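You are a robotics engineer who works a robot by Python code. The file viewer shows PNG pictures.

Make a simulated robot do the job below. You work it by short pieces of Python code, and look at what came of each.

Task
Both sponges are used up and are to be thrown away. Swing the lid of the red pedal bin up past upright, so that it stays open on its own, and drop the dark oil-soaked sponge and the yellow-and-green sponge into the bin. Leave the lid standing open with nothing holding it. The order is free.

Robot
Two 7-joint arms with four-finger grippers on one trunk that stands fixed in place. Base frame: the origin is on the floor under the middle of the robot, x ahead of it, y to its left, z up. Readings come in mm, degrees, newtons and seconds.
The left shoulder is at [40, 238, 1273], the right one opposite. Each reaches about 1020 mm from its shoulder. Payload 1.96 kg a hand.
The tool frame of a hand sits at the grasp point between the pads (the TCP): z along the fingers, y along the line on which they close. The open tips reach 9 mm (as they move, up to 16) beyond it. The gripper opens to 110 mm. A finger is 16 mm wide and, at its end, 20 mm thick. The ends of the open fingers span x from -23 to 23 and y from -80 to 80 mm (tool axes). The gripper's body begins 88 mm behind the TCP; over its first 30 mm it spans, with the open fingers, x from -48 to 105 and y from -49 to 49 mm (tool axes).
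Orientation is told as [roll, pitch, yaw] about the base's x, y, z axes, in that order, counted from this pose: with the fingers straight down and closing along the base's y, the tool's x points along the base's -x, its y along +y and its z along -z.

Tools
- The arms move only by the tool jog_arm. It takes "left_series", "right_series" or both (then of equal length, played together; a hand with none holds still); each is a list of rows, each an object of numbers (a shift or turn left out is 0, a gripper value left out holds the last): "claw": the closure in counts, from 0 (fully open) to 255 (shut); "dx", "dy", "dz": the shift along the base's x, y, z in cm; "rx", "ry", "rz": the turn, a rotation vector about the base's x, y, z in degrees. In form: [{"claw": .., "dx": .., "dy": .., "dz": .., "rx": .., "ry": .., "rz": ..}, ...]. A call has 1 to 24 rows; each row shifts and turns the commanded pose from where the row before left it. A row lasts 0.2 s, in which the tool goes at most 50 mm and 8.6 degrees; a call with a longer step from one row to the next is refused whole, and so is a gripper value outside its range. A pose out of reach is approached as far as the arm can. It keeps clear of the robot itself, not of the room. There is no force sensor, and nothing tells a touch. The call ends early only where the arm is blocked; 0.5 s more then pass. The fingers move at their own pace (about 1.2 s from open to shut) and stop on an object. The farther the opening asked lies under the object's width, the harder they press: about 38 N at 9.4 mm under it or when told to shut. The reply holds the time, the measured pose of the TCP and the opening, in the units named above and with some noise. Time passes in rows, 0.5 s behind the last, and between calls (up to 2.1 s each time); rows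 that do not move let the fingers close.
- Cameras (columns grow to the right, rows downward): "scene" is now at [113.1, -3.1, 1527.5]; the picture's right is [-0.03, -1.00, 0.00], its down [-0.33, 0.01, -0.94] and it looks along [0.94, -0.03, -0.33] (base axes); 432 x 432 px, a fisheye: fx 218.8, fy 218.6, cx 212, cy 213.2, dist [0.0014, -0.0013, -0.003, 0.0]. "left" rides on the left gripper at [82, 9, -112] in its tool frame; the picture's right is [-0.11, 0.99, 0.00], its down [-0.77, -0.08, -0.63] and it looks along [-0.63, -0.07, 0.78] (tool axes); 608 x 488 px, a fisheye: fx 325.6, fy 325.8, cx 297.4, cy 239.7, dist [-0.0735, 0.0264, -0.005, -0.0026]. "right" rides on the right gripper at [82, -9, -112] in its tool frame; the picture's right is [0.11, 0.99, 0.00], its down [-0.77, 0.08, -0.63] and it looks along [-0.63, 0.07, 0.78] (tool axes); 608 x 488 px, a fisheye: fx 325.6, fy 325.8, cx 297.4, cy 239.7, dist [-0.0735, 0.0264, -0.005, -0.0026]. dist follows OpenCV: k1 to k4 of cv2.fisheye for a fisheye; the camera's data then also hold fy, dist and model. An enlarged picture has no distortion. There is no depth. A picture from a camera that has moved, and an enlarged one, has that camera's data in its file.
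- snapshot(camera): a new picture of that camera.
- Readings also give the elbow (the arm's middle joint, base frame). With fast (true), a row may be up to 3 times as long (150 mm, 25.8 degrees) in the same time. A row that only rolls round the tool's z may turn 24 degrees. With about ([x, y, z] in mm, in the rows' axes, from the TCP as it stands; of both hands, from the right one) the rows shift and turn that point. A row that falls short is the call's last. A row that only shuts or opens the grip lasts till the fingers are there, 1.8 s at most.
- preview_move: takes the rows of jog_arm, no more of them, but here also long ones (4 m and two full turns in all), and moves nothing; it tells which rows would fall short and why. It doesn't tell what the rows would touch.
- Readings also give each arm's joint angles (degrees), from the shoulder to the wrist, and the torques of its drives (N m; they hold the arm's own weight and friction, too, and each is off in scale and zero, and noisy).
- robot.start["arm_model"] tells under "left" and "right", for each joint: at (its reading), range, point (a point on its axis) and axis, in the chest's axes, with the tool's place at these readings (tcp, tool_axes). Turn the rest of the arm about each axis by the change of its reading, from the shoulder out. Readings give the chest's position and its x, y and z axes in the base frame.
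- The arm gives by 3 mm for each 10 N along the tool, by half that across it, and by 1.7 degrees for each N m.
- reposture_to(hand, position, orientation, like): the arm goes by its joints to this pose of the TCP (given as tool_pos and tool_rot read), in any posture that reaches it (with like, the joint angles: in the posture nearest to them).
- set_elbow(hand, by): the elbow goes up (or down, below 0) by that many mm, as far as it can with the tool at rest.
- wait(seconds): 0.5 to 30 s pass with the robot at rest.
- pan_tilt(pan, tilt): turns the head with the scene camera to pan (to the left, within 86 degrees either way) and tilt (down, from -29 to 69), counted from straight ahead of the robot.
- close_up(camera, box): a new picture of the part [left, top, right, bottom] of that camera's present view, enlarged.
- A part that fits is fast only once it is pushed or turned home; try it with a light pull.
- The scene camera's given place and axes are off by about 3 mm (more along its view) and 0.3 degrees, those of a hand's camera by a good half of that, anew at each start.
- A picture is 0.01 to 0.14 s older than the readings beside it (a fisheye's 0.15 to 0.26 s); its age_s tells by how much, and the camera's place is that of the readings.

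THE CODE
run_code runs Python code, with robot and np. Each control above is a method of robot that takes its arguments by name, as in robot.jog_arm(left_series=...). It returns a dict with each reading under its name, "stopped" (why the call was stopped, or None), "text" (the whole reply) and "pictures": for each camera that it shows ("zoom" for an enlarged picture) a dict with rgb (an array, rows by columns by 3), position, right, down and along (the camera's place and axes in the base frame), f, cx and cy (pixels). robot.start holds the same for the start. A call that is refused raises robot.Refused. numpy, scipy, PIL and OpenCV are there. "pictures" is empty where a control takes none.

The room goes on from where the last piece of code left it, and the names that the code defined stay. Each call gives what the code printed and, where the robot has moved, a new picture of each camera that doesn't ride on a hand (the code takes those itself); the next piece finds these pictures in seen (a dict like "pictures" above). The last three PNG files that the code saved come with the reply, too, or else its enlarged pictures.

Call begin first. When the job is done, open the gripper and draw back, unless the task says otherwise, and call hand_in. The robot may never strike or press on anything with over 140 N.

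Request:
begin()

```text
The code runs in /workdir/runs/start0.
time_s: 0.0
left_tool_pos: [479.5, 218.6, 1600.1]
left_tool_rot: [0.0, 0.0, 5.3]
left_grip_width: 110.4
left_joint angles: [162.4, 15.7, -141.7, 62.2, -81.8, 144.1, 153.7]
left_joint torques: [18.47, -3.81, 3.44, -6.97, 0.03, 0.31, 0.21]
left_elbow: [190.8, 338.2, 1677.1]
right_tool_pos: [507.2, -146.2, 1599.7]
right_tool_rot: [0.0, 0.0, 5.2]
right_grip_width: 110.1
right_joint angles: [149.8, 14.2, -115.3, 54.3, -112.3, 163.9, 140.7]
right_joint torques: [21.07, -3.15, 9.19, -6.18, -0.05, -0.04, 0.06]
right_elbow: [271.6, -315.9, 1641.7]
chest position: [-0.1, -0.4, 1272.8]
chest axes: [[1.0, 0.0, 0.0], [0.0, 1.0, 0.0], [0.0, 0.0, 1.0]]
head pan, tilt: [-1.9, 19.1]
at 0 s; pictures: scene
```

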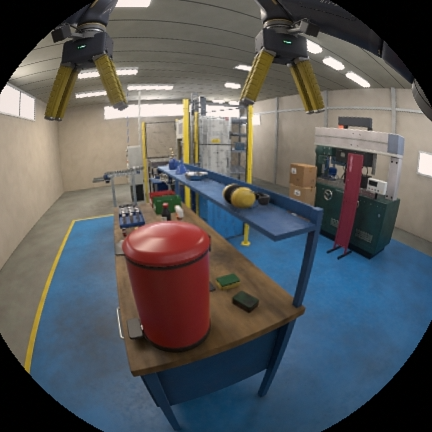

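```python
from PIL import Image
import json
def save(p, name, scale=1):
    im=Image.fromarray(np.asarray(p['rgb']).astype(np.uint8))
    if scale!=1: im=im.resize((int(im.width*scale),int(im.height*scale)),Image.LANCZOS)
    im.save(name)
print(robot.start.keys())
print(robot.start['arm_model'])
r=robot.close_up(camera='scene',box=[100,190,320,400])
save(r['pictures']['zoom'],'z1.png')
print({k:v for k,v in r['pictures']['zoom'].items() if k!='rgb'}, r['pictures']['zoom']['rgb'].shape)
for c in ['left','right']:
    r=robot.snapshot(camera=c)
    save(r['pictures'][c],c+'.png')
    print({k:v for k,v in r['pictures'][c].items() if k!='rgb'})
```

```text
dict_keys(['stopped', 'text', 'time_s', 'left_tool_pos', 'left_tool_rot', 'left_grip_width', 'left_joint angles', 'left_joint torques', 'left_elbow', 'right_tool_pos', 'right_tool_rot', 'right_grip_width', 'right_joint angles', 'right_joint torques', 'right_elbow', 'chest position', 'chest axes', 'head pan, tilt', 'pictures', 'arm_model'])
{'left': {'at': [162.4, 15.68, -141.71, 62.23, -81.76, 144.12, 153.68], 'range': [[-66.0, 170.0], [-23.0, 147.0], [-147.0, 147.0], [2.0, 144.0], [-164.0, 164.0], [-164.0, 164.0], [-172.0, 172.0]], 'point': [[40.0, 161.1, 0.0], [40.0, 238.3, 0.0], [78.6, 274.2, 121.8], [195.2, 338.2, 403.5], [284.0, 311.1, 471.1], [480.8, 217.3, 554.9], [480.9, 217.2, 499.9]], 'axis': [[0.0, -1.0, 0.0], [-0.9532, 0.0, 0.3023], [-0.291, -0.2703, -0.9177], [0.5265, 0.7557, -0.3896], [-0.8424, 0.4019, -0.359], [-0.4543, 0.738, 0.499], [-0.0016, 0.0006, 1.0]], 'slides': [False, False, False, False, False, False, False], 'tcp': [481.1, 217.1, 327.1], 'tool_axes': [[-0.9958, -0.0917, -0.0016], [-0.0917, 0.9958, -0.0008], [0.0016, -0.0006, -1.0]]}, 'right': {'at': [149.82, 14.19, -115.3, 54.29, -112.31, 163.87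, 140.73], 'range': [[-66.0, 170.0], [-23.0, 147.0], [-147.0, 147.0], [2.0, 144.0], [-164.0, 164.0], [-164.0, 164.0], [-172.0, 172.0]], 'point': [[40.0, -161.1, 0.0], [40.0, -238.3, 0.0], [104.7, -270.8, 111.3], [271.6, -317.8, 370.1], [349.6, -278.8, 444.8], [507.2, -146.0, 554.6], [507.2, -145.9, 499.6]], 'axis': [[0.0, -1.0, 0.0], [0.8645, 0.0, -0.5027], [0.4874, -0.2451, 0.8381], [-0.7289, 0.4143, 0.545], [0.6749, 0.5687, 0.4703], [0.485, 0.7175, -0.5], [0.0001, 0.0002, -1.0]], 'slides': [False, False, False, False, False, False, False], 'tcp': [507.2, -145.9, 326.7], 'tool_axes': [[-0.9959, -0.0908, -0.0001], [-0.0908, 0.9959, 0.0002], [0.0001, 0.0002, -1.0]]}}
{'position': array([ 113.1,   -3.1, 1527.5]), 'right': array([-0.0331, -0.9995,  0.    ]), 'down': array([-0.327 ,  0.0108, -0.945 ]), 'along': array([ 0.9444, -0.0313, -0.3272]), 'f': 276.9, 'cx': 221.0, 'cy': 47.4, 'age_s': 0.235} (432, 432, 3)
{'position': array([ 396.7,  217. , 1711.6]), 'right': array([ 1.480e-02,  9.999e-01, -9.000e-04]), 'down': array([ 0.7766, -0.011 ,  0.6299]), 'along': array([ 0.6298, -0.01  , -0.7767]), 'f': 325.6, 'cx': 297.4, 'cy': 239.7, 'fy': 325.8, 'dist': array([-0.0735,  0.0264, -0.005 , -0.0026]), 'model': 'fisheye', 'age_s': 0.213}
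{'position': array([ 425. , -161.1, 1710.8]), 'right': array([-0.197 ,  0.9804, -0.0017]), 'down': array([0.7618, 0.154 , 0.6293]), 'along': array([ 0.6172,  0.1227, -0.7772]), 'f': 325.6, 'cx': 297.4, 'cy': 239.7, 'fy': 325.8, 'dist': array([-0.0735,  0.0264, -0.005 , -0.0026]), 'model': 'fisheye', 'age_s': 0.182}
at 0 s; pictures: z1.png, left.png, right.png
```

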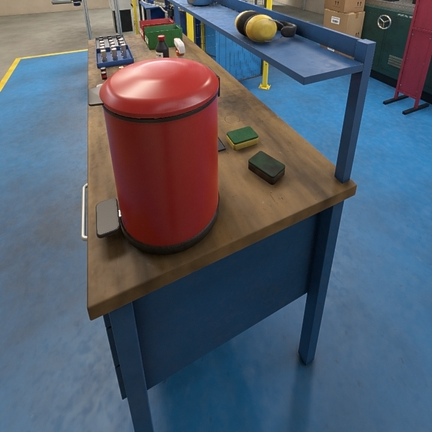

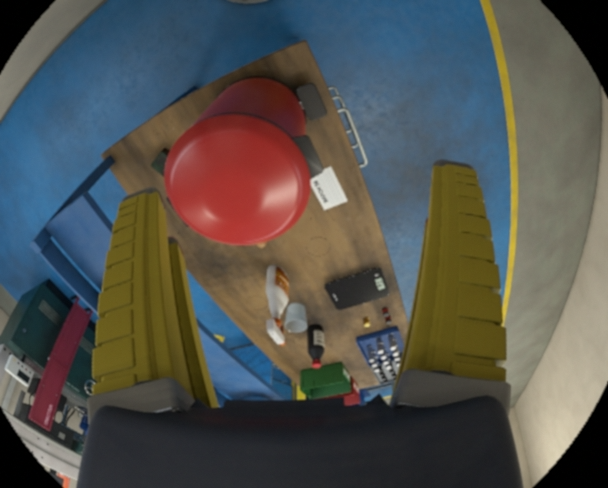

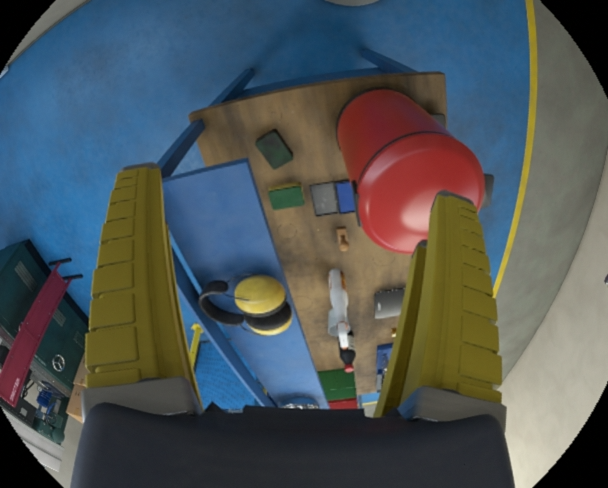

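```python
import cv2
from scipy.spatial.transform import Rotation as Rot
def ray(p,u,v):
    f=p['f']; fy=p.get('fy',f)
    x=(u-p['cx'])/f; y=(v-p['cy'])/fy
    if p.get('model')=='fisheye':
        k=p['dist']; td=np.hypot(x,y); t=td
        for _ in range(30):
            t=t-(t*(1+k[0]*t**2+k[1]*t**4+k[2]*t**6+k[3]*t**8)-td)/(1+3*k[0]*t**2+5*k[1]*t**4+7*k[2]*t**6+9*k[3]*t**8)
        d=np.array([np.sin(t)*x/max(td,1e-9),np.sin(t)*y/max(td,1e-9),np.cos(t)])
    else:
        d=np.array([x,y,1.]); d/=np.linalg.norm(d)
    D=d[0]*np.array(p['right'])+d[1]*np.array(p['down'])+d[2]*np.array(p['along'])
    return np.array(p['position'],float), D/np.linalg.norm(D)
def proj(p,P):
    P=np.atleast_2d(P)-np.array(p['position'])
    X=P@np.array(p['right']);Y=P@np.array(p['down']);Z=P@np.array(p['along'])
    f=p['f']; fy=p.get('fy',f)
    if p.get('model')=='fisheye':
        k=p['dist']; r=np.hypot(X,Y); t=np.arctan2(r,Z)
        td=t*(1+k[0]*t**2+k[1]*t**4+k[2]*t**6+k[3]*t**8)
        return np.c_[p['cx']+f*td*X/r,p['cy']+fy*td*Y/r]
    return np.c_[p['cx']+f*X/Z,p['cy']+fy*Y/Z]
def tri(*obs):
    A=np.zeros((3,3));b=np.zeros(3);rs=[]
    for p,u,v in obs:
        o,d=ray(p,u,v); M=np.eye(3)-np.outer(d,d); A+=M;b+=M@o; rs.append((o,M))
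    P=np.linalg.solve(A,b)
    return P.round(1),[round(float(np.linalg.norm(M@(P-o))),1) for o,M in rs]
def onz(p,u,v,z):
    o,d=ray(p,u,v); return (o+d*(z-o[2])/d[2]).round(1)
def zoom(cam,box,name):
    r=robot.close_up(camera=cam,box=box); p=r['pictures']['zoom']; save(p,name); return p
zs=zoom('scene',[110,205,290,385],'zs.png')
zl=zoom('left',[140,60,360,280],'zl.png')
zr=zoom('right',[240,70,500,290],'zr.png')
for p in (zs,zl,zr): print(p['rgb'].shape,{k:v for k,v in p.items() if k!='rgb'})
```

```text
(432, 432, 3) {'position': array([ 113.1,   -3.1, 1527.5]), 'right': array([-0.0331, -0.9995,  0.    ]), 'down': array([-0.327 ,  0.0108, -0.945 ]), 'along': array([ 0.9444, -0.0313, -0.3272]), 'f': 372.8, 'cx': 249.3, 'cy': 14.9, 'age_s': 0.235}
(608, 608, 3) {'position': array([ 396.7,  217. , 1711.6]), 'right': array([ 1.480e-02,  9.999e-01, -9.000e-04]), 'down': array([ 0.7766, -0.011 ,  0.6299]), 'along': array([ 0.6298, -0.01  , -0.7767]), 'f': 713.3, 'cx': 447.2, 'cy': 509.3, 'age_s': 0.213}
(608, 608, 3) {'position': array([ 425. , -161.1, 1710.8]), 'right': array([-0.197 ,  0.9804, -0.0017]), 'down': array([0.7618, 0.154 , 0.6293]), 'along': array([ 0.6172,  0.1227, -0.7772]), 'f': 568.9, 'cx': 114.4, 'cy': 457.2, 'age_s': 0.182}
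at 0 s; pictures: zs.png, zl.png, zr.png
```

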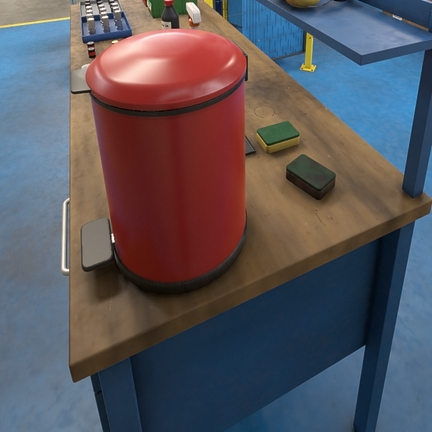

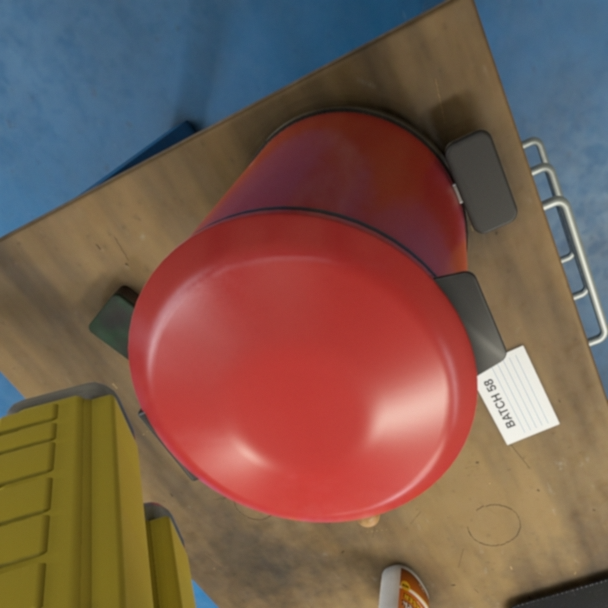

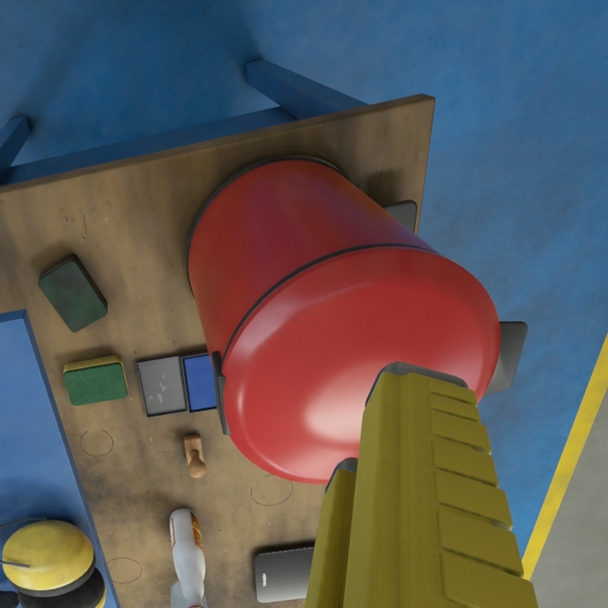

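```python
print('tab near',tri((zl,470,272),(zr,527,323)))
print('tab far',tri((zl,507,356),(zr,511,388)))
print('table corner',tri((zl,470,-3),(zr,435,97),(zs,70,366)))
print('dark sponge',tri((zs,311,171),(zr,73,295)))
print('yg sponge',tri((zs,278,132),(zr,96,384)))
zs2=zoom('scene',[110,210,170,270],'zs2.png')
zs3=zoom('scene',[195,255,275,335],'zs3.png')
zs4=zoom('scene',[170,210,230,270],'zs4.png')
```

```text
tab near (array([ 568.6,  228.8, 1257.3]), [0.5, 0.5])
tab far (array([ 628.6,  255. , 1258.5]), [1.2, 1.2])
table corner (array([443.7, 233.8, 907.1]), [2.8, 2.4, 3.2])
dark sponge (array([ 754.2, -155.9,  950.1]), [0.8, 0.8])
yg sponge (array([890.3, -99.1, 950.1]), [1.2, 1.2])
at 0 s; pictures: zs2.png, zs3.png, zs4.png
```

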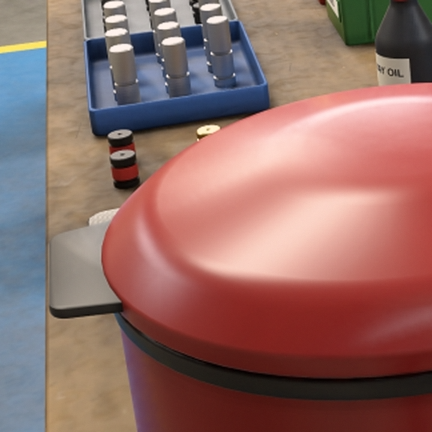

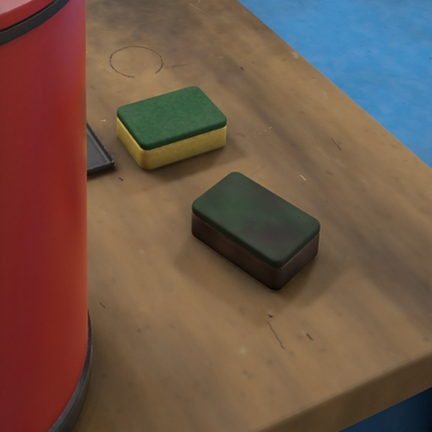

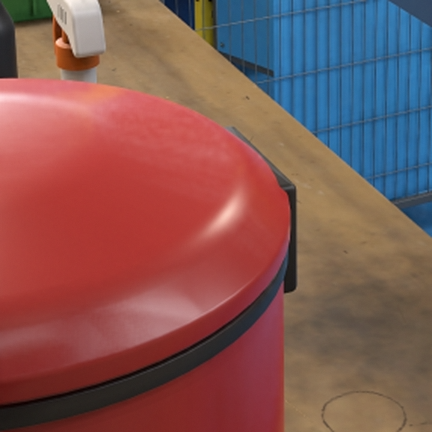

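```python
zr2=zoom('right',[320,160,400,240],'zr2.png')
zl2=zoom('left',[150,170,230,250],'zl2.png')
zl3=zoom('left',[275,120,345,190],'zl3.png')
```

```text
at 0 s; pictures: zr2.png, zl2.png, zl3.png
```

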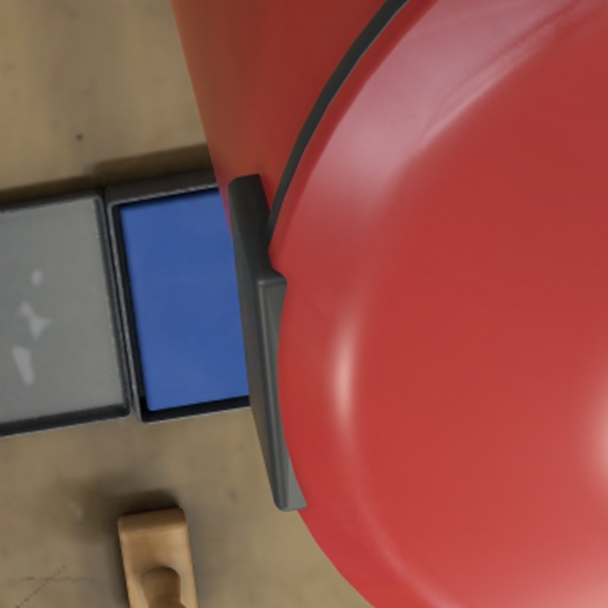

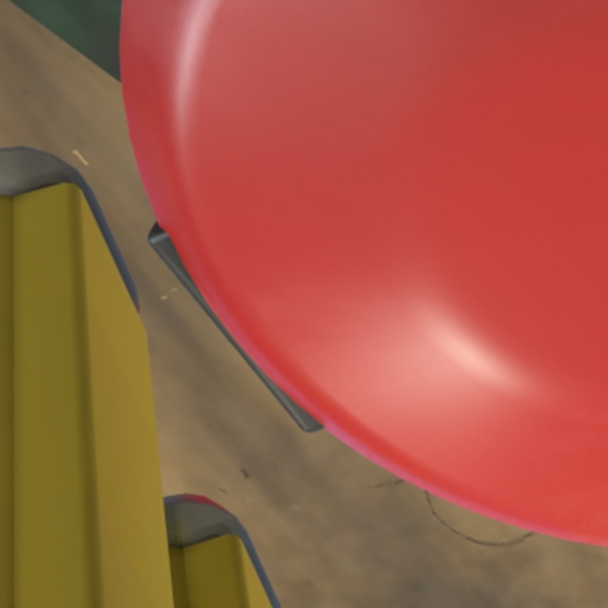

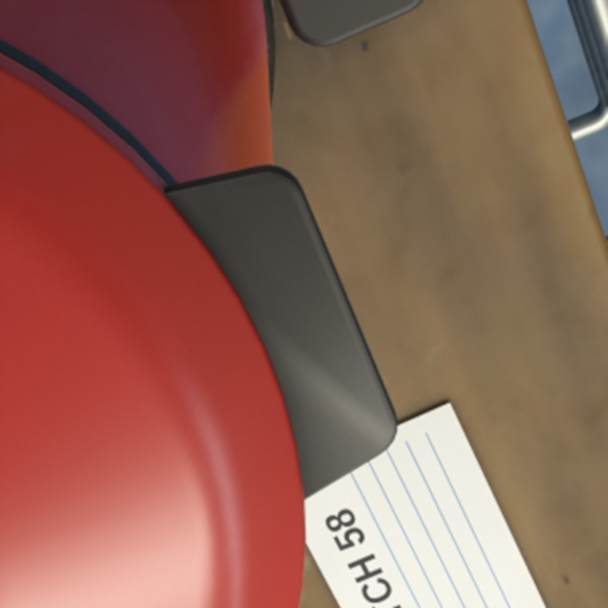

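```python
print('hinge near',tri((zr2,260,279),(zl2,149,238),(zs4,296,187)))
print('hinge far',tri((zr2,279,510),(zl2,306,432),(zs4,231,127)))
print('hinge near bottom',tri((zr2,230,182),(zs4,296,290)))
print('tab root near',tri((zl3,168,190),(zs2,122,304)))
print('tab near corner',tri((zl3,293,172),(zs2,50,307)))
print('tab far corner',tri((zl3,399,440),(zs2,50,236)))
# lid outline
pts=[(129,350),(160,268),(230,221),(290,211),(380,235),(436,280),(477,380),(440,470),(330,521),(240,500),(170,440)]
for z in (1255,1262):
    Q=np.array([onz(zl,u,v,z) for u,v in pts])
    A=np.c_[2*Q[:,:2],np.ones(len(Q))]; s=np.linalg.lstsq(A,(Q[:,:2]**2).sum(1),rcond=None)[0]
    print(z,s[:2],np.sqrt(s[2]+s[0]**2+s[1]**2), (np.linalg.norm(Q[:,:2]-s[:2],axis=1)).round(1))
print('shelf corner',tri((zs,361,54),(zr,23,310)))
for nm,uv in dict(a=(234,171),b=(321,222),c=(277,265),d=(190,207)).items(): print('dark',nm,onz(zs3,*uv,950))
for nm,uv in dict(a=(115,109),b=(197,85),c=(229,122),d=(142,149)).items(): print('yg',nm,onz(zs3,*uv,950))
print('dark bottom', onz(zs3,277,291,920),onz(zs3,277,291,915))
```

```text
hinge near (array([ 669.1,  -16.2, 1263.2]), [0.5, 2.9, 3.1])
hinge far (array([ 730.7,    9.5, 1263.4]), [0.5, 2.6, 2.2])
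hinge near bottom (array([ 668.6,  -17.9, 1218.9]), [1.0, 1.0])
tab root near (array([ 572.6,  203.4, 1259.7]), [2.7, 2.7])
tab near corner (array([ 568.6,  228.8, 1261.3]), [2.7, 2.7])
tab far corner (array([ 628.2,  252.9, 1260.9]), [2.1, 2.1])
1255 [652.45661032 111.70210534] 122.83214949513203 [124.7 122.  122.1 123.4 123.8 123.3 122.7 120.1 125.7 123.7 119.5]
1262 [648.55026827 113.32504651] 120.95856259863379 [122.8 120.2 120.3 121.5 121.9 121.4 120.8 118.3 123.8 121.8 117.7]
shelf corner (array([ 631.8, -194.2, 1281.5]), [1.1, 1.1])
dark a [ 808.6 -146.9  950. ]
dark b [ 744.7 -208.2  950. ]
dark c [ 700.2 -162.4  950. ]
dark d [ 765.5 -102.4  950. ]
yg a [900.8 -46.1 950. ]
yg b [ 937.3 -130.9  950. ]
yg c [ 877.2 -153.6  950. ]
yg d [840.9 -67.8 950. ]
dark bottom [ 704.1 -165.   920. ] [ 709.  -166.4  915. ]
at 0 s; pictures: none, as the robot has not moved
```

```python
AM=robot.start['arm_model']; CH=np.array(robot.start['chest position'])
R0=np.diag([-1.,1,-1])
def rpy2R(r): return Rot.from_euler('xyz',r,degrees=True).as_matrix()@R0
def R2rpy(R): return Rot.from_matrix(R@R0.T).as_euler('xyz',degrees=True)
def fk(hand,q):
    m=AM[hand]; R=np.eye(3); t=np.zeros(3); pts=[]; axs=[]
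    for i in range(7):
        p=np.array(m['point'][i]); a=np.array(m['axis'][i]); a=a/np.linalg.norm(a)
        pts.append(R@p+t+CH); axs.append(R@a)
        Ri=Rot.from_rotvec(a*np.radians(q[i]-m['at'][i])).as_matrix()
        t=R@(p-Ri@p)+t; R=R@Ri
    return R@np.array(m['tcp'])+t+CH, R@np.array(m['tool_axes']).T, np.array(pts), np.array(axs)
for hnd in ('left','right'):
    P,R,pts,axs=fk(hnd,robot.start[hnd+'_joint angles']); print(P,R2rpy(R),pts.round())
ang=22.6
h=np.array([np.cos(np.radians(ang)),np.sin(np.radians(ang)),0]); f=np.array([-h[1],h[0],0]); Z=np.array([0,0,1.])
H0=np.array([700,-3.4,0])
def B(hh,ff,z): return H0+hh*h+ff*f+z*Z
def toB(P): P=np.array(P)-H0; return np.array([P@h,P@f,P[2]]).round(1)
state=dict(robot.start)
def upd(r):
    for k,v in r.items():
        if k not in('pictures',): state[k]=v
    return r
def pose(hand): return np.array(state[hand+'_tool_pos']), rpy2R(state[hand+'_tool_rot'])
def row(P0,Ra,P1,Rb,claw=None):
    d=(P1-P0)/10; rv=Rot.from_matrix(Rb@Ra.T).as_rotvec(degrees=True)
    r=dict(dx=float(d[0]),dy=float(d[1]),dz=float(d[2]),rx=float(rv[0]),ry=float(rv[1]),rz=float(rv[2]))
    if claw is not None: r['claw']=claw
    return r
P0,Ra=pose('left')
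P1=B(0,340,1400); Rb=rpy2R([-90,0,ang])
P2=B(0,260,1257)
r=robot.preview_move(left_series=[row(P0,Ra,P1,Rb),row(P1,Rb,P2,Rb)])
print(r)
print('post', toB(onz(zs,412,196,918)), 'corner',toB(onz(zs,70,366,918)),toB(onz(zs,432,197,918)))
print('shelf edge',toB(onz(zr,23,310,1281)),toB(onz(zr,110,570,1281)))
```

```text
[ 481.16085187  217.00885169 1600.07553957] [-0.04445269 -0.14631047  5.29433721] [[  40.  161. 1273.]
 [  40.  238. 1273.]
 [  78.  274. 1395.]
 [ 195.  338. 1676.]
 [ 284.  311. 1744.]
 [ 481.  217. 1828.]
 [ 481.  217. 1773.]]
[ 507.09441369 -146.28867656 1599.3120579 ] [0.03841297 0.04283185 5.22960243] [[  40. -162. 1273.]
 [  40. -239. 1273.]
 [ 105. -271. 1384.]
 [ 272. -318. 1643.]
 [ 350. -279. 1717.]
 [ 507. -146. 1827.]
 [ 507. -146. 1772.]]
{'stopped': None, 'text': 'left hand would fall short: row 1, 2 (row 1: joint 3, 7 at its end (1 is at the shoulder); short by 193.0 mm and 74.0 degrees; another posture of the arm reaches the last pose)', 'left hand would fall short': 'row 1, 2 (row 1: joint 3, 7 at its end (1 is at the shoulder); short by 193.0 mm and 74.0 degrees; another posture of the arm reaches the last pose)', 'pictures': {}}
post [-127.6 -334.7  918. ] corner [-151.7  312.7  918. ] [-146.7 -370.4  918. ]
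shelf edge [-136.9 -150.8 1281. ] [ 190.6 -146.2 1281. ]
at 0 s; pictures: scene
```

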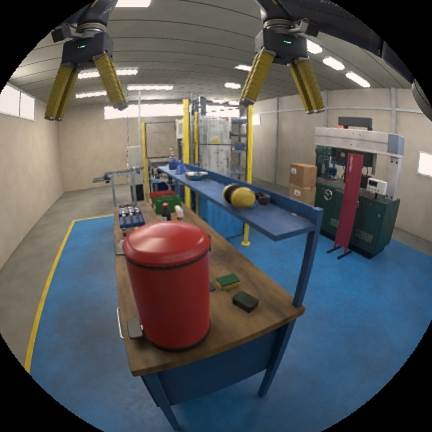

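```python
from scipy.optimize import least_squares
def lims(hand): r=np.array(AM[hand]['range']); return r[:,0],r[:,1]
def jac(hand,q):
    P,R,pts,axs=fk(hand,q)
    J=np.zeros((6,7))
    for i in range(7):
        J[:3,i]=np.cross(axs[i],P-pts[i]); J[3:,i]=axs[i]*200
    return P,R,J*np.pi/180,pts
def ik(hand,P,R,q0,it=60,center=0.0):
    lo,hi=lims(hand); q=np.clip(np.array(q0,float),lo,hi); mid=(lo+hi)/2; half=(hi-lo)/2
    for k in range(it):
        p,r,J,pts=jac(hand,q)
        e=np.r_[P-p,200*Rot.from_matrix(R@r.T).as_rotvec()]
        if np.linalg.norm(e)<0.2 and (center==0 or k>5): break
        Ji=J.T@np.linalg.inv(J@J.T+0.05*np.eye(6))
        dq=Ji@e
        if center: dq+= (np.eye(7)-np.linalg.pinv(J)@J)@(-center*((q-mid)/half)**5*10)
        m=np.abs(dq).max()
        if m>20: dq*=20/m
        q=np.clip(q+dq,lo,hi)
    p,r,J,pts=jac(hand,q)
    e=np.linalg.norm(np.r_[P-p,200*Rot.from_matrix(R@r.T).as_rotvec()])
    return q,e,pts
def margin(hand,q): lo,hi=lims(hand); return float(np.minimum(q-lo,hi-q).min())
HG=B(0,6,1258)
def arcpose(th,rad=256,off=0,flip=False):
    Rh=Rot.from_rotvec(h*np.radians(th)).as_matrix()
    P=HG+Rh@(f*rad)
    R=Rh@rpy2R([-90+off,0,ang])
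    if flip: R=R@np.diag([-1.,-1,1])
    return P,R
rng=np.random.default_rng(0)
for flip in (False,True):
    res=[]
    for t in range(40):
        lo,hi=lims('left'); q=rng.uniform(lo,hi)
        q,e,pts=ik('left',*arcpose(0,flip=flip),q,center=0.5)
        if e>1: continue
        q0=q.copy(); e0=pts[3]; ms=[margin('left',q)]; ok=0
        for th in range(10,120,10):
            q,e,pts=ik('left',*arcpose(th,flip=flip),q,center=0.3,it=25)
            if e>2: break
            ok=th; ms.append(margin('left',q))
        res.append((ok,round(min(ms)),q0.round(),e0.round(),q.round(),pts[3].round()))
    res.sort(key=lambda x:(-x[0],-x[1]))
    print('flip',flip)
    for x in res[:12]: print(x)
```

```text
flip False
(70, 13, array([  42.,   55.,  -23.,  109.,  -69.,   51., -147.]), array([ 242.,  591., 1096.]), array([ 130.,   -5., -120.,   16.,  -97.,  146., -172.]), array([ 385.,  168., 1542.]))
(70, 12, array([  37.,   32.,    3.,  109., -102.,   84., -145.]), array([291., 474., 994.]), array([ 130.,   -5., -120.,   16.,  -98.,  146., -172.]), array([ 386.,  168., 1542.]))
(70, 11, array([  56.,   64.,  -47.,  109.,  -45.,   38., -161.]), array([ 229.,  626., 1172.]), array([ 130.,   -5., -121.,   16.,  -96.,  145., -172.]), array([ 385.,  168., 1542.]))
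(70, 10, array([  42.,   11.,   23.,  109., -133.,  121., -160.]), array([353., 335., 974.]), array([ 130.,   -5., -119.,   16.,  -98.,  146., -172.]), array([ 386.,  168., 1542.]))
(70, 10, array([  43.,   10.,   24.,  109., -135.,  123., -161.]), array([356., 328., 975.]), array([ 130.,   -5., -119.,   16.,  -98.,  146., -172.]), array([ 386.,  168., 1542.]))
(70, 9, array([  43.,    9.,   25.,  109., -138.,  126., -163.]), array([361., 318., 977.]), array([ 130.,   -5., -119.,   16.,  -98.,  146., -172.]), array([ 386.,  168., 1542.]))
(70, 4, array([  48.,    0.,   34.,  109.,  140., -147.,  120.]), array([387., 260., 997.]), array([ 125.,   -8.,  -67.,   10.,  164., -164.,  126.]), array([ 389.,  149., 1532.]))
(70, 4, array([  48.,    1.,   34.,  109.,  139., -147.,  120.]), array([387., 261., 997.]), array([ 125.,   -8.,  -67.,   10.,  164., -164.,  126.]), array([ 389.,  149., 1532.]))
(70, 3, array([  48.,    1.,   33.,  109.,  138., -145.,  118.]), array([385., 265., 995.]), array([ 125.,   -8.,  -67.,   10.,  164., -164.,  126.]), array([ 389.,  149., 1532.]))
(70, 3, array([ 38.,  27.,   8., 109., 126., -92.,  88.]), array([306., 440., 981.]), array([ 125.,   -8.,  -67.,   10.,  164., -164.,  126.]), array([ 389.,  149., 1532.]))
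(70, 0, array([ 63.,  67., -57., 109., 164., -35.,  30.]), array([ 226.,  634., 1199.]), array([ 125.,   -8.,  -67.,   10.,  164., -164.,  126.]), array([ 389.,  149., 1532.]))
(70, 0, array([  67.,   68.,  -63.,  109.,  -30.,   35., -172.]), array([ 226.,  636., 1211.]), array([ 130.,   -5., -121.,   16.,  -96.,  145., -172.]), array([ 385.,  168., 1542.]))
flip True
(70, 35, array([ 70.,  68., -66., 109., -27.,  34.,   6.]), array([ 225.,  637., 1219.]), array([ 129.,   -8., -118.,   10., -106.,  153.,  -18.]), array([ 389.,  150., 1532.]))
(70, 35, array([ 38.,  45., -10., 109., -85.,  65.,  37.]), array([ 261.,  545., 1042.]), array([ 128.,   -7., -109.,   10., -116.,  155.,  -19.]), array([ 389.,  150., 1532.]))
(70, 35, array([ 65.,  67., -60., 109., -33.,  35.,  10.]), array([ 226.,  635., 1204.]), array([ 129.,   -8., -117.,   10., -107.,  153.,  -18.]), array([ 389.,  150., 1532.]))
(70, 35, array([ 70.,  68., -67., 109., -26.,  34.,   5.]), array([ 225.,  638., 1220.]), array([ 129.,   -8., -118.,   10., -106.,  153.,  -18.]), array([ 389.,  150., 1532.]))
(70, 35, array([ 46.,  58., -31., 109., -61.,  46.,  29.]), array([ 236.,  606., 1122.]), array([ 128.,   -8., -112.,   10., -113.,  154.,  -19.]), array([ 389.,  150., 1532.]))
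(70, 35, array([ 70.,  68., -66., 109., -27.,  34.,   6.]), array([ 225.,  637., 1218.]), array([ 129.,   -8., -118.,   10., -106.,  153.,  -18.]), array([ 389.,  150., 1532.]))
(70, 35, array([ 48.,  60., -35., 109., -57.,  44.,  27.]), array([ 234.,  613., 1136.]), array([ 128.,   -8., -113.,   10., -112.,  154.,  -19.]), array([ 389.,  150., 1532.]))
(70, 28, array([  40.,   18.,   17.,  109., -122.,  107.,   27.]), array([332., 382., 971.]), array([ 128.,   -7., -105.,   10., -121.,  155.,  -20.]), array([ 389.,  150., 1532.]))
(70, 27, array([  41.,   14.,   20.,  109., -127.,  114.,   24.]), array([342., 359., 971.]), array([ 128.,   -7., -104.,   10., -122.,  155.,  -19.]), array([ 389.,  151., 1532.]))
(70, 25, array([  43.,    8.,   26.,  109., -139.,  127.,   17.]), array([362., 315., 977.]), array([ 128.,   -7., -104.,   10., -122.,  156.,  -20.]), array([ 389.,  150., 1532.]))
(70, 24, array([  97.,   69., -101.,  109.,    2.,   33.,  -19.]), array([ 226.,  640., 1288.]), array([ 129.,   -8., -123.,   10., -101.,  152.,  -18.]), array([ 389.,  150., 1532.]))
(70, 22, array([  99.,   69., -104.,  109.,    4.,   33.,  -21.]), array([ 227.,  640., 1294.]), array([ 129.,   -8., -124.,   10., -100.,  152.,  -18.]), array([ 389.,  150., 1532.]))
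at 0 s; pictures: none, as the robot has not moved
```

```python
def tabR(yaw,flip=False):
    # yaw 0: fingers point to -f, 90: fingers point along +h
    z=-f*np.cos(np.radians(yaw))+h*np.sin(np.radians(yaw))
    y=Z.copy() if flip else -Z
    return np.c_[np.cross(y,z),y,z]
def arc2(th,yaw,flip,hh=-20,rad=262):
    Rh=Rot.from_rotvec(h*np.radians(th)).as_matrix()
    return HG+Rh@(f*rad+h*hh), Rh@tabR(yaw,flip)
for hand in ('left','right'):
  for yaw in (30,45,60,90):
    if hand=='right' and yaw<90: continue
    for flip in (False,True):
        res=[]
        for t in range(14):
            lo,hi=lims(hand); q=rng.uniform(lo,hi)
            q,e,pts=ik(hand,*arc2(0,yaw,flip),q,center=0.5)
            if e>1: continue
            q0=q.copy(); e0=pts[3]; ms=[margin(hand,q)]; ok=0
            for th in range(10,130,10):
                q,e,pts=ik(hand,*arc2(th,yaw,flip),q,center=0.3,it=25)
                if e>2: break
                ok=th; ms.append(margin(hand,q))
            res.append((ok,round(min(ms)),q0.round().tolist(),e0.round().tolist(),q.round().tolist(),pts[3].round().tolist()))
        res.sort(key=lambda x:(-x[0],-x[1]))
        print(hand,yaw,'flip',flip,'toolx',tabR(yaw,flip)[:,0].round(2))
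        for x in res[:2]: print('   ',x)
r=upd(robot.jog_arm(left_series=[dict(claw=235)])); print(r['text'])
zoom('scene',[30,10,150,130],'a.png')
save(robot.snapshot(camera='left')['pictures']['left'],'b.png')
```

```text
left 30 flip False toolx [-0.61 -0.79  0.  ]
    (90, 11, [38.0, 61.0, -27.0, 133.0, 52.0, -37.0, 135.0], [201.0, 619.0, 1113.0], [126.0, -21.0, -68.0, 14.0, 116.0, -146.0, 104.0], [359.0, 49.0, 1516.0])
    (90, 11, [30.0, 25.0, 8.0, 133.0, 83.0, -82.0, 112.0], [267.0, 429.0, 943.0], [125.0, -22.0, -67.0, 13.0, 114.0, -146.0, 103.0], [358.0, 47.0, 1516.0])
left 30 flip True toolx [ 0.61  0.79 -0.  ]
    (90, 11, [37.0, 2.0, 25.0, 133.0, 96.0, -116.0, -68.0], [329.0, 267.0, 937.0], [125.0, -22.0, -66.0, 12.0, 113.0, -146.0, -77.0], [357.0, 45.0, 1516.0])
    (90, 11, [37.0, 61.0, -25.0, 133.0, 54.0, -38.0, -46.0], [202.0, 616.0, 1108.0], [126.0, -22.0, -68.0, 13.0, 115.0, -146.0, -77.0], [358.0, 47.0, 1516.0])
left 45 flip False toolx [-0.38 -0.92  0.  ]
    (100, 3, [33.0, 45.0, -16.0, 141.0, 47.0, -70.0, 146.0], [243.0, 542.0, 1022.0], [125.0, -23.0, -85.0, 11.0, 106.0, -132.0, 88.0], [363.0, 35.0, 1499.0])
    (100, 3, [30.0, 21.0, 3.0, 141.0, 62.0, -90.0, 126.0], [277.0, 399.0, 934.0], [124.0, -23.0, -84.0, 11.0, 105.0, -132.0, 88.0], [363.0, 35.0, 1499.0])
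left 45 flip True toolx [ 0.38  0.92 -0.  ]
    (100, 3, [120.0, 64.0, -130.0, 141.0, 1.0, -61.0, 39.0], [237.0, 625.0, 1363.0], [126.0, -23.0, -96.0, 11.0, 117.0, -130.0, -92.0], [363.0, 35.0, 1500.0])
    (100, 3, [130.0, 59.0, -144.0, 141.0, -4.0, -64.0, 50.0], [244.0, 607.0, 1410.0], [126.0, -23.0, -98.0, 11.0, 118.0, -130.0, -92.0], [362.0, 35.0, 1500.0])
left 60 flip False toolx [-0.13 -0.99  0.  ]
left 60 flip True toolx [ 0.13  0.99 -0.  ]
left 90 flip False toolx [ 0.38 -0.92  0.  ]
    (120, 3, [41.0, 14.0, -31.0, 141.0, 12.0, -129.0, 164.0], [346.0, 329.0, 964.0], [93.0, -18.0, -56.0, 68.0, 27.0, -130.0, 74.0], [451.0, 76.0, 1310.0])
    (120, 3, [41.0, 14.0, -31.0, 141.0, 12.0, -129.0, 164.0], [346.0, 331.0, 965.0], [93.0, -18.0, -56.0, 68.0, 27.0, -130.0, 74.0], [451.0, 76.0, 1310.0])
left 90 flip True toolx [-0.38  0.92  0.  ]
    (120, 3, [34.0, -0.0, -19.0, 141.0, -1.0, -111.0, -42.0], [316.0, 225.0, 925.0], [92.0, -18.0, -55.0, 68.0, 26.0, -129.0, -107.0], [451.0, 74.0, 1307.0])
    (120, 1, [44.0, 18.0, -35.0, 141.0, 97.0, 134.0, 73.0], [354.0, 358.0, 984.0], [87.0, -22.0, -45.0, 68.0, 104.0, 123.0, -24.0], [441.0, 48.0, 1274.0])
right 90 flip False toolx [ 0.38 -0.92  0.  ]
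    (120, 19, [91.0, -4.0, -93.0, 111.0, 36.0, -112.0, 40.0], [479.0, -177.0, 1278.0], [77.0, 24.0, -31.0, 107.0, 56.0, -84.0, 85.0], [446.0, -403.0, 1206.0])
    (120, 2, [54.0, -12.0, -61.0, 111.0, 128.0, 99.0, 107.0], [396.0, -115.0, 1038.0], [72.0, -21.0, 19.0, 107.0, 150.0, 113.0, 149.0], [445.0, -87.0, 1173.0])
right 90 flip True toolx [-0.38  0.92  0.  ]
    (120, 0, [39.0, -23.0, -48.0, 111.0, 127.0, 87.0, -89.0], [311.0, -46.0, 979.0], [70.0, -15.0, 11.0, 107.0, 157.0, 110.0, -21.0], [455.0, -134.0, 1156.0])
    (10, 4, [54.0, -13.0, -60.0, 111.0, 8.0, -99.0, 167.0], [393.0, -114.0, 1035.0], [51.0, -23.0, -43.0, 111.0, 9.0, -99.0, 164.0], [365.0, -45.0, 1041.0])
time_s: 1.4
left_tool_pos: [479.5, 218.5, 1600.2]
left_tool_rot: [0.0, 0.0, 5.3]
left_grip_width: 10.4
left_joint angles: [162.4, 15.7, -141.7, 62.2, -81.8, 144.1, 153.7]
left_joint torques: [17.92, -3.86, 3.63, -7.12, -0.04, 0.26, 0.25]
left_elbow: [190.8, 338.2, 1677.1]
right_tool_pos: [507.2, -146.2, 1599.7]
right_tool_rot: [0.0, 0.0, 5.2]
right_grip_width: 110.1
right_joint angles: [149.8, 14.2, -115.3, 54.3, -112.3, 163.9, 140.7]
right_joint torques: [21.53, -3.14, 8.91, -6.22, -0.1, 0.03, 0.1]
right_elbow: [271.6, -315.9, 1641.7]
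left joints allow a turn about the tool's z of: [320.0, -20.0]
chest position: [-0.1, -0.4, 1272.8]
chest axes: [[1.0, 0.0, 0.0], [0.0, 1.0, 0.0], [0.0, 0.0, 1.0]]
head pan, tilt: [-1.9, 19.1]
at 1 s; pictures: scene, a.png, b.png
```

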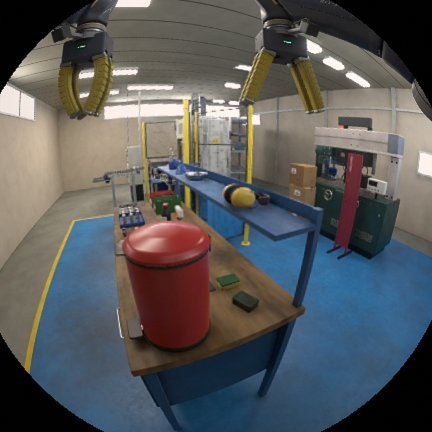

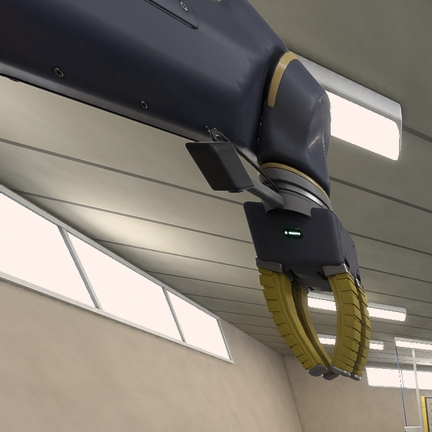

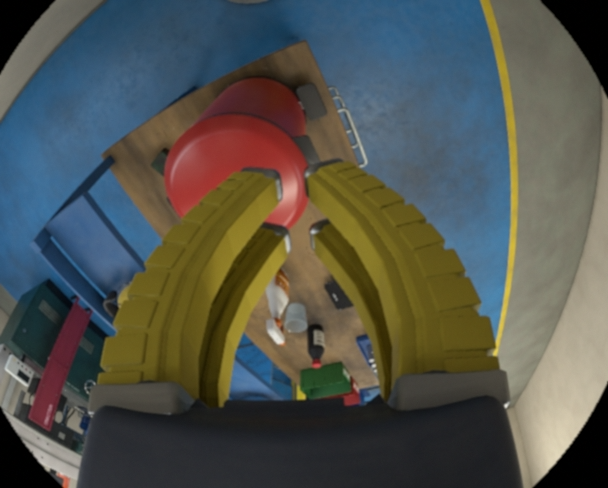

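```python
zoom('scene',[52,55,122,125],'a.png')
zb=zoom('left',[220,130,380,290],'b.png')
P,R=pose('left')
for nm,pt in dict(tcp=[0,0,0],a=[23,5,9],b=[7,5,9],c=[-7,5,9],d=[-23,5,9],e=[23,-5,9],g=[23,5,0],i=[23,5,-9]).items():
    print(nm,proj(zb,P+R@np.array(pt)).round())
```

```text
tcp [[317. 372.]]
a [[341. 160.]]
b [[351. 279.]]
c [[360. 371.]]
d [[368. 462.]]
e [[254. 169.]]
g [[343. 198.]]
i [[346. 240.]]
at 1 s; pictures: a.png, b.png
```

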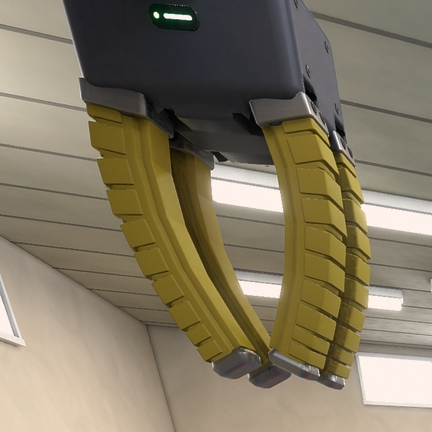

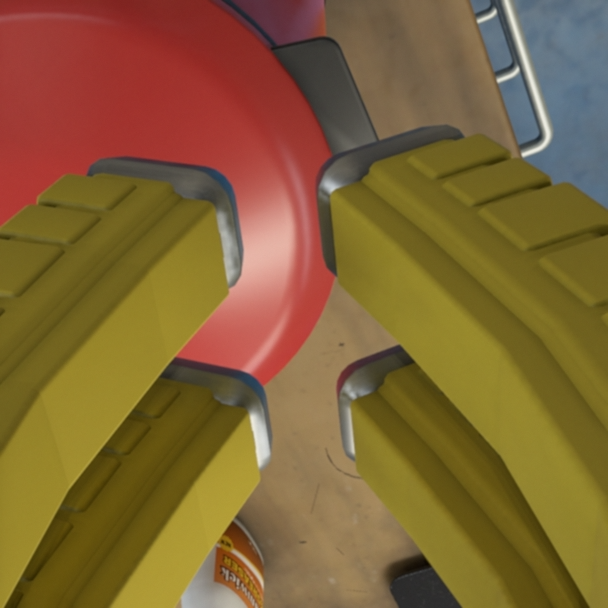

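```python
def arc3(th,lagk,yaw,flip,rad=252,hh=0,lag0=0):
    Rh=Rot.from_rotvec(h*np.radians(th)).as_matrix()
    Rt=Rot.from_rotvec(h*np.radians(th*(1-lagk)-lag0)).as_matrix()
    return HG+Rh@(f*rad+h*hh), Rt@tabR(yaw,flip)
for yaw in (0,10):
  for lagk in (0.25,0.33,0.4):
    for flip,q0 in ((False,[56,64,-47,109,-45,38,-161]),(False,[42,55,-23,109,115,-51,33]),(True,[56,64,-47,109,-45,38,19])):
        q,e,pts=ik('left',*arc3(0,lagk,yaw,flip),q0,center=0.5)
        q0=q.copy(); e0=pts[3]; ms=[margin('left',q)]; ok=0
        for th in range(5,125,5):
            q2,e,pts2=ik('left',*arc3(th,lagk,yaw,flip),q,center=0.3,it=25)
            if e>2: break
            q=q2;pts=pts2
            ok=th; ms.append(margin('left',q))
        print(yaw,lagk,flip,ok,round(min(ms)),q0.round().tolist(),e0.round().tolist(),q.round().tolist(),pts[3].round().tolist())
```

```text
0 0.25 False 90 3 [53.0, 63.0, -43.0, 109.0, -49.0, 40.0, -157.0] [233.0, 621.0, 1160.0] [127.0, -2.0, -100.0, 23.0, -96.0, 128.0, -169.0] [394.0, 193.0, 1536.0]
0 0.25 False 90 11 [43.0, 55.0, -24.0, 109.0, 137.0, -50.0, 59.0] [245.0, 590.0, 1097.0] [122.0, -2.0, -70.0, 23.0, 153.0, -138.0, 112.0] [407.0, 191.0, 1517.0]
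0 0.25 True 90 21 [56.0, 64.0, -47.0, 109.0, -45.0, 38.0, 20.0] [232.0, 625.0, 1172.0] [128.0, -2.0, -101.0, 23.0, -93.0, 127.0, 11.0] [393.0, 193.0, 1537.0]
0 0.33 False 95 7 [53.0, 63.0, -43.0, 109.0, -49.0, 40.0, -157.0] [233.0, 621.0, 1160.0] [126.0, -2.0, -96.0, 23.0, -94.0, 122.0, -165.0] [398.0, 190.0, 1530.0]
0 0.33 False 95 16 [43.0, 55.0, -24.0, 109.0, 137.0, -50.0, 59.0] [245.0, 590.0, 1097.0] [121.0, -3.0, -66.0, 23.0, 147.0, -132.0, 109.0] [411.0, 186.0, 1510.0]
0 0.33 True 95 21 [56.0, 64.0, -47.0, 109.0, -45.0, 38.0, 20.0] [232.0, 625.0, 1172.0] [126.0, -2.0, -98.0, 23.0, -91.0, 121.0, 15.0] [397.0, 190.0, 1532.0]
0 0.4 False 100 12 [53.0, 63.0, -43.0, 109.0, -49.0, 40.0, -157.0] [233.0, 621.0, 1160.0] [125.0, -2.0, -92.0, 24.0, -93.0, 117.0, -160.0] [403.0, 189.0, 1523.0]
0 0.4 False 100 20 [43.0, 55.0, -24.0, 109.0, 137.0, -50.0, 59.0] [245.0, 590.0, 1097.0] [119.0, -3.0, -62.0, 24.0, 142.0, -127.0, 106.0] [416.0, 183.0, 1502.0]
0 0.4 True 100 21 [56.0, 64.0, -47.0, 109.0, -45.0, 38.0, 20.0] [232.0, 625.0, 1172.0] [125.0, -2.0, -95.0, 24.0, -90.0, 116.0, 20.0] [402.0, 189.0, 1525.0]
10 0.25 False 95 12 [58.0, 68.0, -52.0, 116.0, -54.0, 21.0, -142.0] [214.0, 637.0, 1189.0] [129.0, -3.0, -102.0, 29.0, -96.0, 119.0, -160.0] [384.0, 182.0, 1547.0]
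10 0.25 False 95 20 [42.0, 58.0, -27.0, 117.0, 118.0, -36.0, 71.0] [224.0, 607.0, 1110.0] [123.0, -3.0, -75.0, 29.0, 144.0, -130.0, 110.0] [403.0, 182.0, 1522.0]
10 0.25 True 95 20 [60.0, 68.0, -55.0, 116.0, -51.0, 20.0, 36.0] [213.0, 639.0, 1196.0] [130.0, -3.0, -103.0, 29.0, -95.0, 118.0, 20.0] [384.0, 183.0, 1548.0]
10 0.33 False 100 17 [58.0, 68.0, -52.0, 116.0, -54.0, 21.0, -142.0] [214.0, 637.0, 1189.0] [128.0, -3.0, -99.0, 30.0, -95.0, 113.0, -155.0] [390.0, 184.0, 1541.0]
10 0.33 False 100 20 [42.0, 58.0, -27.0, 117.0, 118.0, -36.0, 71.0] [224.0, 607.0, 1110.0] [122.0, -3.0, -72.0, 30.0, 139.0, -125.0, 109.0] [409.0, 182.0, 1513.0]
10 0.33 True 100 20 [60.0, 68.0, -55.0, 116.0, -51.0, 20.0, 36.0] [213.0, 639.0, 1196.0] [128.0, -3.0, -100.0, 30.0, -94.0, 113.0, 25.0] [389.0, 184.0, 1542.0]
10 0.4 False 110 7 [58.0, 68.0, -52.0, 116.0, -54.0, 21.0, -142.0] [214.0, 637.0, 1189.0] [125.0, -14.0, -96.0, 10.0, -101.0, 117.0, -165.0] [387.0, 100.0, 1512.0]
10 0.4 False 110 8 [42.0, 58.0, -27.0, 117.0, 118.0, -36.0, 71.0] [224.0, 607.0, 1110.0] [122.0, -14.0, -61.0, 10.0, 125.0, -122.0, 98.0] [387.0, 100.0, 1512.0]
10 0.4 True 110 8 [60.0, 68.0, -55.0, 116.0, -51.0, 20.0, 36.0] [213.0, 639.0, 1196.0] [125.0, -14.0, -98.0, 10.0, -99.0, 117.0, 15.0] [387.0, 100.0, 1512.0]
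at 1 s; pictures: none, as the robot has not moved
```

```python
# rough room model in bench coordinates
def room_dist(P):
    hh,ff,z=toB(P); out={}
    def box(lo,hi):
        d=np.maximum(np.maximum(np.array(lo)-[hh,ff,z],np.array([hh,ff,z])-hi),0); return np.linalg.norm(d)
    out['bench']=box([-155,-375,0],[1500,320,920])
    out['shelf']=box([-140,-360,1262],[1500,-146,1283])
    out['shelfback']=box([-145,-365,920],[-110,-320,1345])
    r=np.hypot(hh,ff-125); out['bin']=np.hypot(max(r-122,0),max(z-1300,0))
    return out
def arm_pts(hand,q):
    P,R,pts,ax=fk(hand,q)
    L=[]
    for s in np.linspace(0,1,8): L.append(('upper',pts[1]+(pts[3]-pts[1])*s,65))
    for s in np.linspace(0,1,8): L.append(('fore',pts[3]+(pts[5]-pts[3])*s,58))
    for s in (228,190,150,120): L.append(('wrist',P-R[:,2]*s,55))
    L.append(('cam',P+R@np.array([85,0,-115]),35))
    return L,P,R
def clear(hand,q):
    L,P,R=arm_pts(hand,q); best={}
    for nm,p,r in L:
        for k,d in room_dist(p).items():
            if k not in best or d-r<best[k][0]: best[k]=(round(d-r),nm)
    return best
Pl=B(100,470,1370); Rl=Rot.from_rotvec(h*np.radians(15)).as_matrix()@tabR(0,True)
ql,e,pts=ik('left',Pl,Rl,[56,64,-47,109,-45,38,20],center=0.5); print(Pl,R2rpy(Rl),ql.round(),e,pts[3].round())
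qa=np.array(state['left_joint angles'])
for s in np.linspace(0,1,6):
    q=qa+(ql-qa)*s; print(fk('left',q)[0].round(),clear('left',q))
q=np.array([91,-4,-93,111,36,-112,-140.])
for th in range(0,125,15):
    q,e,pts=ik('right',*arc2(th,90,True,hh=-15,rad=266),q,center=0.3); print(th,q.round(),round(e,1),pts[3].round(),clear('right',q))
Pr=B(-130,90,1560); Rr=arc2(50,90,True)[1]
qr,e,pts=ik('right',Pr,Rr,[91,-4,-93,111,36,-112,-120.],center=0.5); print(Pr,R2rpy(Rr),qr.round(),e,pts[3].round())
qa=np.array(state['right_joint angles'])
for s in np.linspace(0,1,9):
    q=qa+(qr-qa)*s; print(fk('right',q)[0].round(),clear('right',q))
```

```text
[ 611.70222006  468.93833431 1370.        ] [  75.     0.  -157.4] [ 81.  69. -50.  74. -66.  94.   7.] 0.00017703791534098235 [ 224.  642. 1267.]
[ 481.  217. 1600.] {'bench': (464, 'upper'), 'shelf': (561, 'wrist'), 'shelfback': (659, 'wrist'), 'bin': (372, 'wrist')}
[ 545.  211. 1516.] {'bench': (464, 'upper'), 'shelf': (495, 'wrist'), 'shelfback': (614, 'wrist'), 'bin': (279, 'wrist')}
[ 586.  225. 1452.] {'bench': (459, 'upper'), 'shelf': (472, 'wrist'), 'shelfback': (618, 'wrist'), 'bin': (205, 'wrist')}
[ 613.  273. 1409.] {'bench': (442, 'upper'), 'shelf': (499, 'wrist'), 'shelfback': (672, 'wrist'), 'bin': (173, 'wrist')}
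[ 625.  359. 1380.] {'bench': (430, 'upper'), 'shelf': (576, 'wrist'), 'shelfback': (764, 'wrist'), 'bin': (214, 'wrist')}
[ 612.  469. 1370.] {'bench': (439, 'upper'), 'shelf': (663, 'upper'), 'shelfback': (814, 'upper'), 'bin': (309, 'wrist')}
0 [  93.   -4.  -95.  109.   37. -111. -138.] 0.0 [ 478. -172. 1290.] {'bench': (283, 'wrist'), 'shelf': (85, 'upper'), 'shelfback': (214, 'upper'), 'bin': (23, 'wrist')}
15 [  95.   -3.  -86.  110.   41. -110. -131.] 0.0 [ 478. -183. 1312.] {'bench': (344, 'upper'), 'shelf': (86, 'upper'), 'shelfback': (207, 'upper'), 'bin': (21, 'wrist')}
30 [  97.   -0.  -78.  110.   45. -108. -125.] 0.0 [ 479. -205. 1331.] {'bench': (365, 'upper'), 'shelf': (91, 'upper'), 'shelfback': (193, 'upper'), 'bin': (50, 'wrist')}
45 [  98.    4.  -70.  110.   48. -105. -118.] 0.0 [ 478. -238. 1343.] {'bench': (381, 'upper'), 'shelf': (102, 'upper'), 'shelfback': (176, 'upper'), 'bin': (94, 'wrist')}
60 [  98.    9.  -64.  109.   51. -101. -112.] 0.0 [ 476. -278. 1346.] {'bench': (389, 'upper'), 'shelf': (118, 'upper'), 'shelfback': (162, 'upper'), 'bin': (134, 'wrist')}
75 [  96.   14.  -57.  109.   53.  -96. -106.] 0.0 [ 471. -322. 1336.] {'bench': (387, 'upper'), 'shelf': (136, 'upper'), 'shelfback': (155, 'upper'), 'bin': (161, 'wrist')}
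90 [  93.   20.  -52.  108.   55.  -90. -101.] 0.0 [ 463. -365. 1314.] {'bench': (378, 'upper'), 'shelf': (148, 'fore'), 'shelfback': (161, 'upper'), 'bin': (176, 'wrist')}
105 [ 88.  25. -46. 107.  55. -84. -95.] 0.0 [ 451. -405. 1282.] {'bench': (363, 'upper'), 'shelf': (150, 'fore'), 'shelfback': (167, 'fore'), 'bin': (186, 'wrist')}
120 [ 82.  30. -41. 106.  56. -77. -90.] 0.0 [ 435. -438. 1241.] {'bench': (346, 'upper'), 'shelf': (143, 'fore'), 'shelfback': (153, 'fore'), 'bin': (195, 'wrist')}
[ 545.39609274   29.73052759 1560.        ] [ 90.   50.  -67.4] [ 106.   18.  -56.  122.   73. -114. -115.] 0.012514505031584513 [ 448. -348. 1410.]
[ 507. -146. 1599.] {'bench': (584, 'upper'), 'shelf': (400, 'wrist'), 'shelfback': (410, 'wrist'), 'bin': (399, 'wrist')}
[ 547.  -75. 1548.] {'bench': (584, 'upper'), 'shelf': (351, 'cam'), 'shelfback': (364, 'cam'), 'bin': (328, 'wrist')}
[ 547.   49. 1527.] {'bench': (583, 'upper'), 'shelf': (313, 'cam'), 'shelfback': (367, 'cam'), 'bin': (276, 'cam')}
[ 502.  162. 1563.] {'bench': (578, 'upper'), 'shelf': (337, 'fore'), 'shelfback': (337, 'upper'), 'bin': (273, 'wrist')}
[ 465.  214. 1639.] {'bench': (567, 'upper'), 'shelf': (308, 'fore'), 'shelfback': (302, 'upper'), 'bin': (295, 'wrist')}
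[ 475.  204. 1699.] {'bench': (551, 'upper'), 'shelf': (282, 'upper'), 'shelfback': (268, 'upper'), 'bin': (283, 'fore')}
[ 516.  160. 1695.] {'bench': (529, 'upper'), 'shelf': (250, 'upper'), 'shelfback': (236, 'upper'), 'bin': (275, 'fore')}
[ 546.  101. 1634.] {'bench': (502, 'upper'), 'shelf': (220, 'upper'), 'shelfback': (208, 'upper'), 'bin': (264, 'wrist')}
[ 545.   30. 1560.] {'bench': (468, 'upper'), 'shelf': (194, 'upper'), 'shelfback': (185, 'upper'), 'bin': (236, 'wrist')}
at 1 s; pictures: none, as the robot has not moved
```

```python
def brief(r,hands=('left','right')):
    print('t',r.get('time_s'),'stopped',r['stopped'])
    for hd in hands:
        print(hd,r[hd+'_tool_pos'],'B',toB(r[hd+'_tool_pos']),r[hd+'_tool_rot'],'w',r[hd+'_grip_width'],'q',r[hd+'_joint angles'],'elb',r[hd+'_elbow'],'tq',r[hd+'_joint torques'])
    for k in r:
        if 'short' in k: print(k,r[k])
upd(robot.jog_arm(left_series=[dict(claw=0)]))
Pl=B(100,470,1410)
ql,e,pts=ik('left',Pl,Rl,ql,center=0.5)
r=upd(robot.reposture_to(hand='left',position=Pl.tolist(),orientation=R2rpy(Rl).tolist(),like=ql.tolist())); brief(r,['left'])
r=upd(robot.reposture_to(hand='right',position=Pr.tolist(),orientation=R2rpy(Rr).tolist(),like=qr.tolist())); brief(r,['right'])
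def snap(c,name=None):
    p=robot.snapshot(camera=c)['pictures'][c]
    if name: save(p,name)
    return p
pl=snap('left','l.png'); pr=snap('right','r.png')
```

```text
Traceback (most recent call last):
  File "code12", line 11, in <module>
    r=upd(robot.reposture_to(hand='left',position=Pl.tolist(),orientation=R2rpy(Rl).tolist(),like=ql.tolist())); brief(r,['left'])
          ~~~~~~~~~~~~~~~~~~^^^^^^^^^^^^^^^^^^^^^^^^^^^^^^^^^^^^^^^^^^^^^^^^^^^^^^^^^^^^^^^^^^^^^^^^^^^^^^^^^^
Refused: it found no way there; nothing moved
at 3 s; pictures: scene
```

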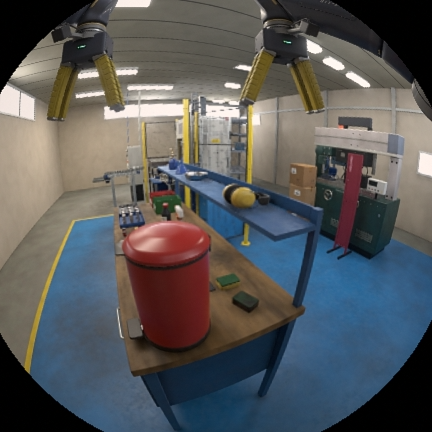

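```python
def prev(hand,wps):
    P,R=pose(hand); rows=[]
    for P1,R1 in wps:
        rows.append(row(P,R,P1,R1)); P,R=P1,R1
    r=robot.preview_move(**{hand+'_series':rows}); return r['text']
Pm=B(30,440,1480)
Rm=Rot.from_rotvec(h*np.radians(35)).as_matrix()@tabR(0,False)
print(prev('left',[(Pm,Rm)]))
Rm2=Rm@Rot.from_euler('z',90,degrees=True).as_matrix()
print(prev('left',[(Pm,Rm),(Pm,Rm2),(Pl,Rl)]))
print(prev('left',[(Pm,Rm2),(Pl,Rl)]))
print(prev('left',[(Pl,Rl)]))
for R_ in (Rm,Rm2):
    q,e,pts=ik('left',Pm,R_,state['left_joint angles'],center=0.5); print(q.round(),e)
```

```text
left hand would fall short: row 1 (row 1: joint 6, 7 at its end (1 is at the shoulder); short by 106.0 mm and 24.0 degrees; another posture of the arm reaches the last pose)
left hand would fall short: row 1 (row 1: joint 6, 7 at its end (1 is at the shoulder); short by 106.0 mm and 24.0 degrees; another posture of the arm reaches the last pose)
every row is in reach
every row is in reach
[ 160.   56. -147.   77.  -39.   91.  172.] 37.92805580040644
[ 140.   64. -110.   77.  -63.   99.  104.] 0.028434896773318327
at 3 s; pictures: scene
```

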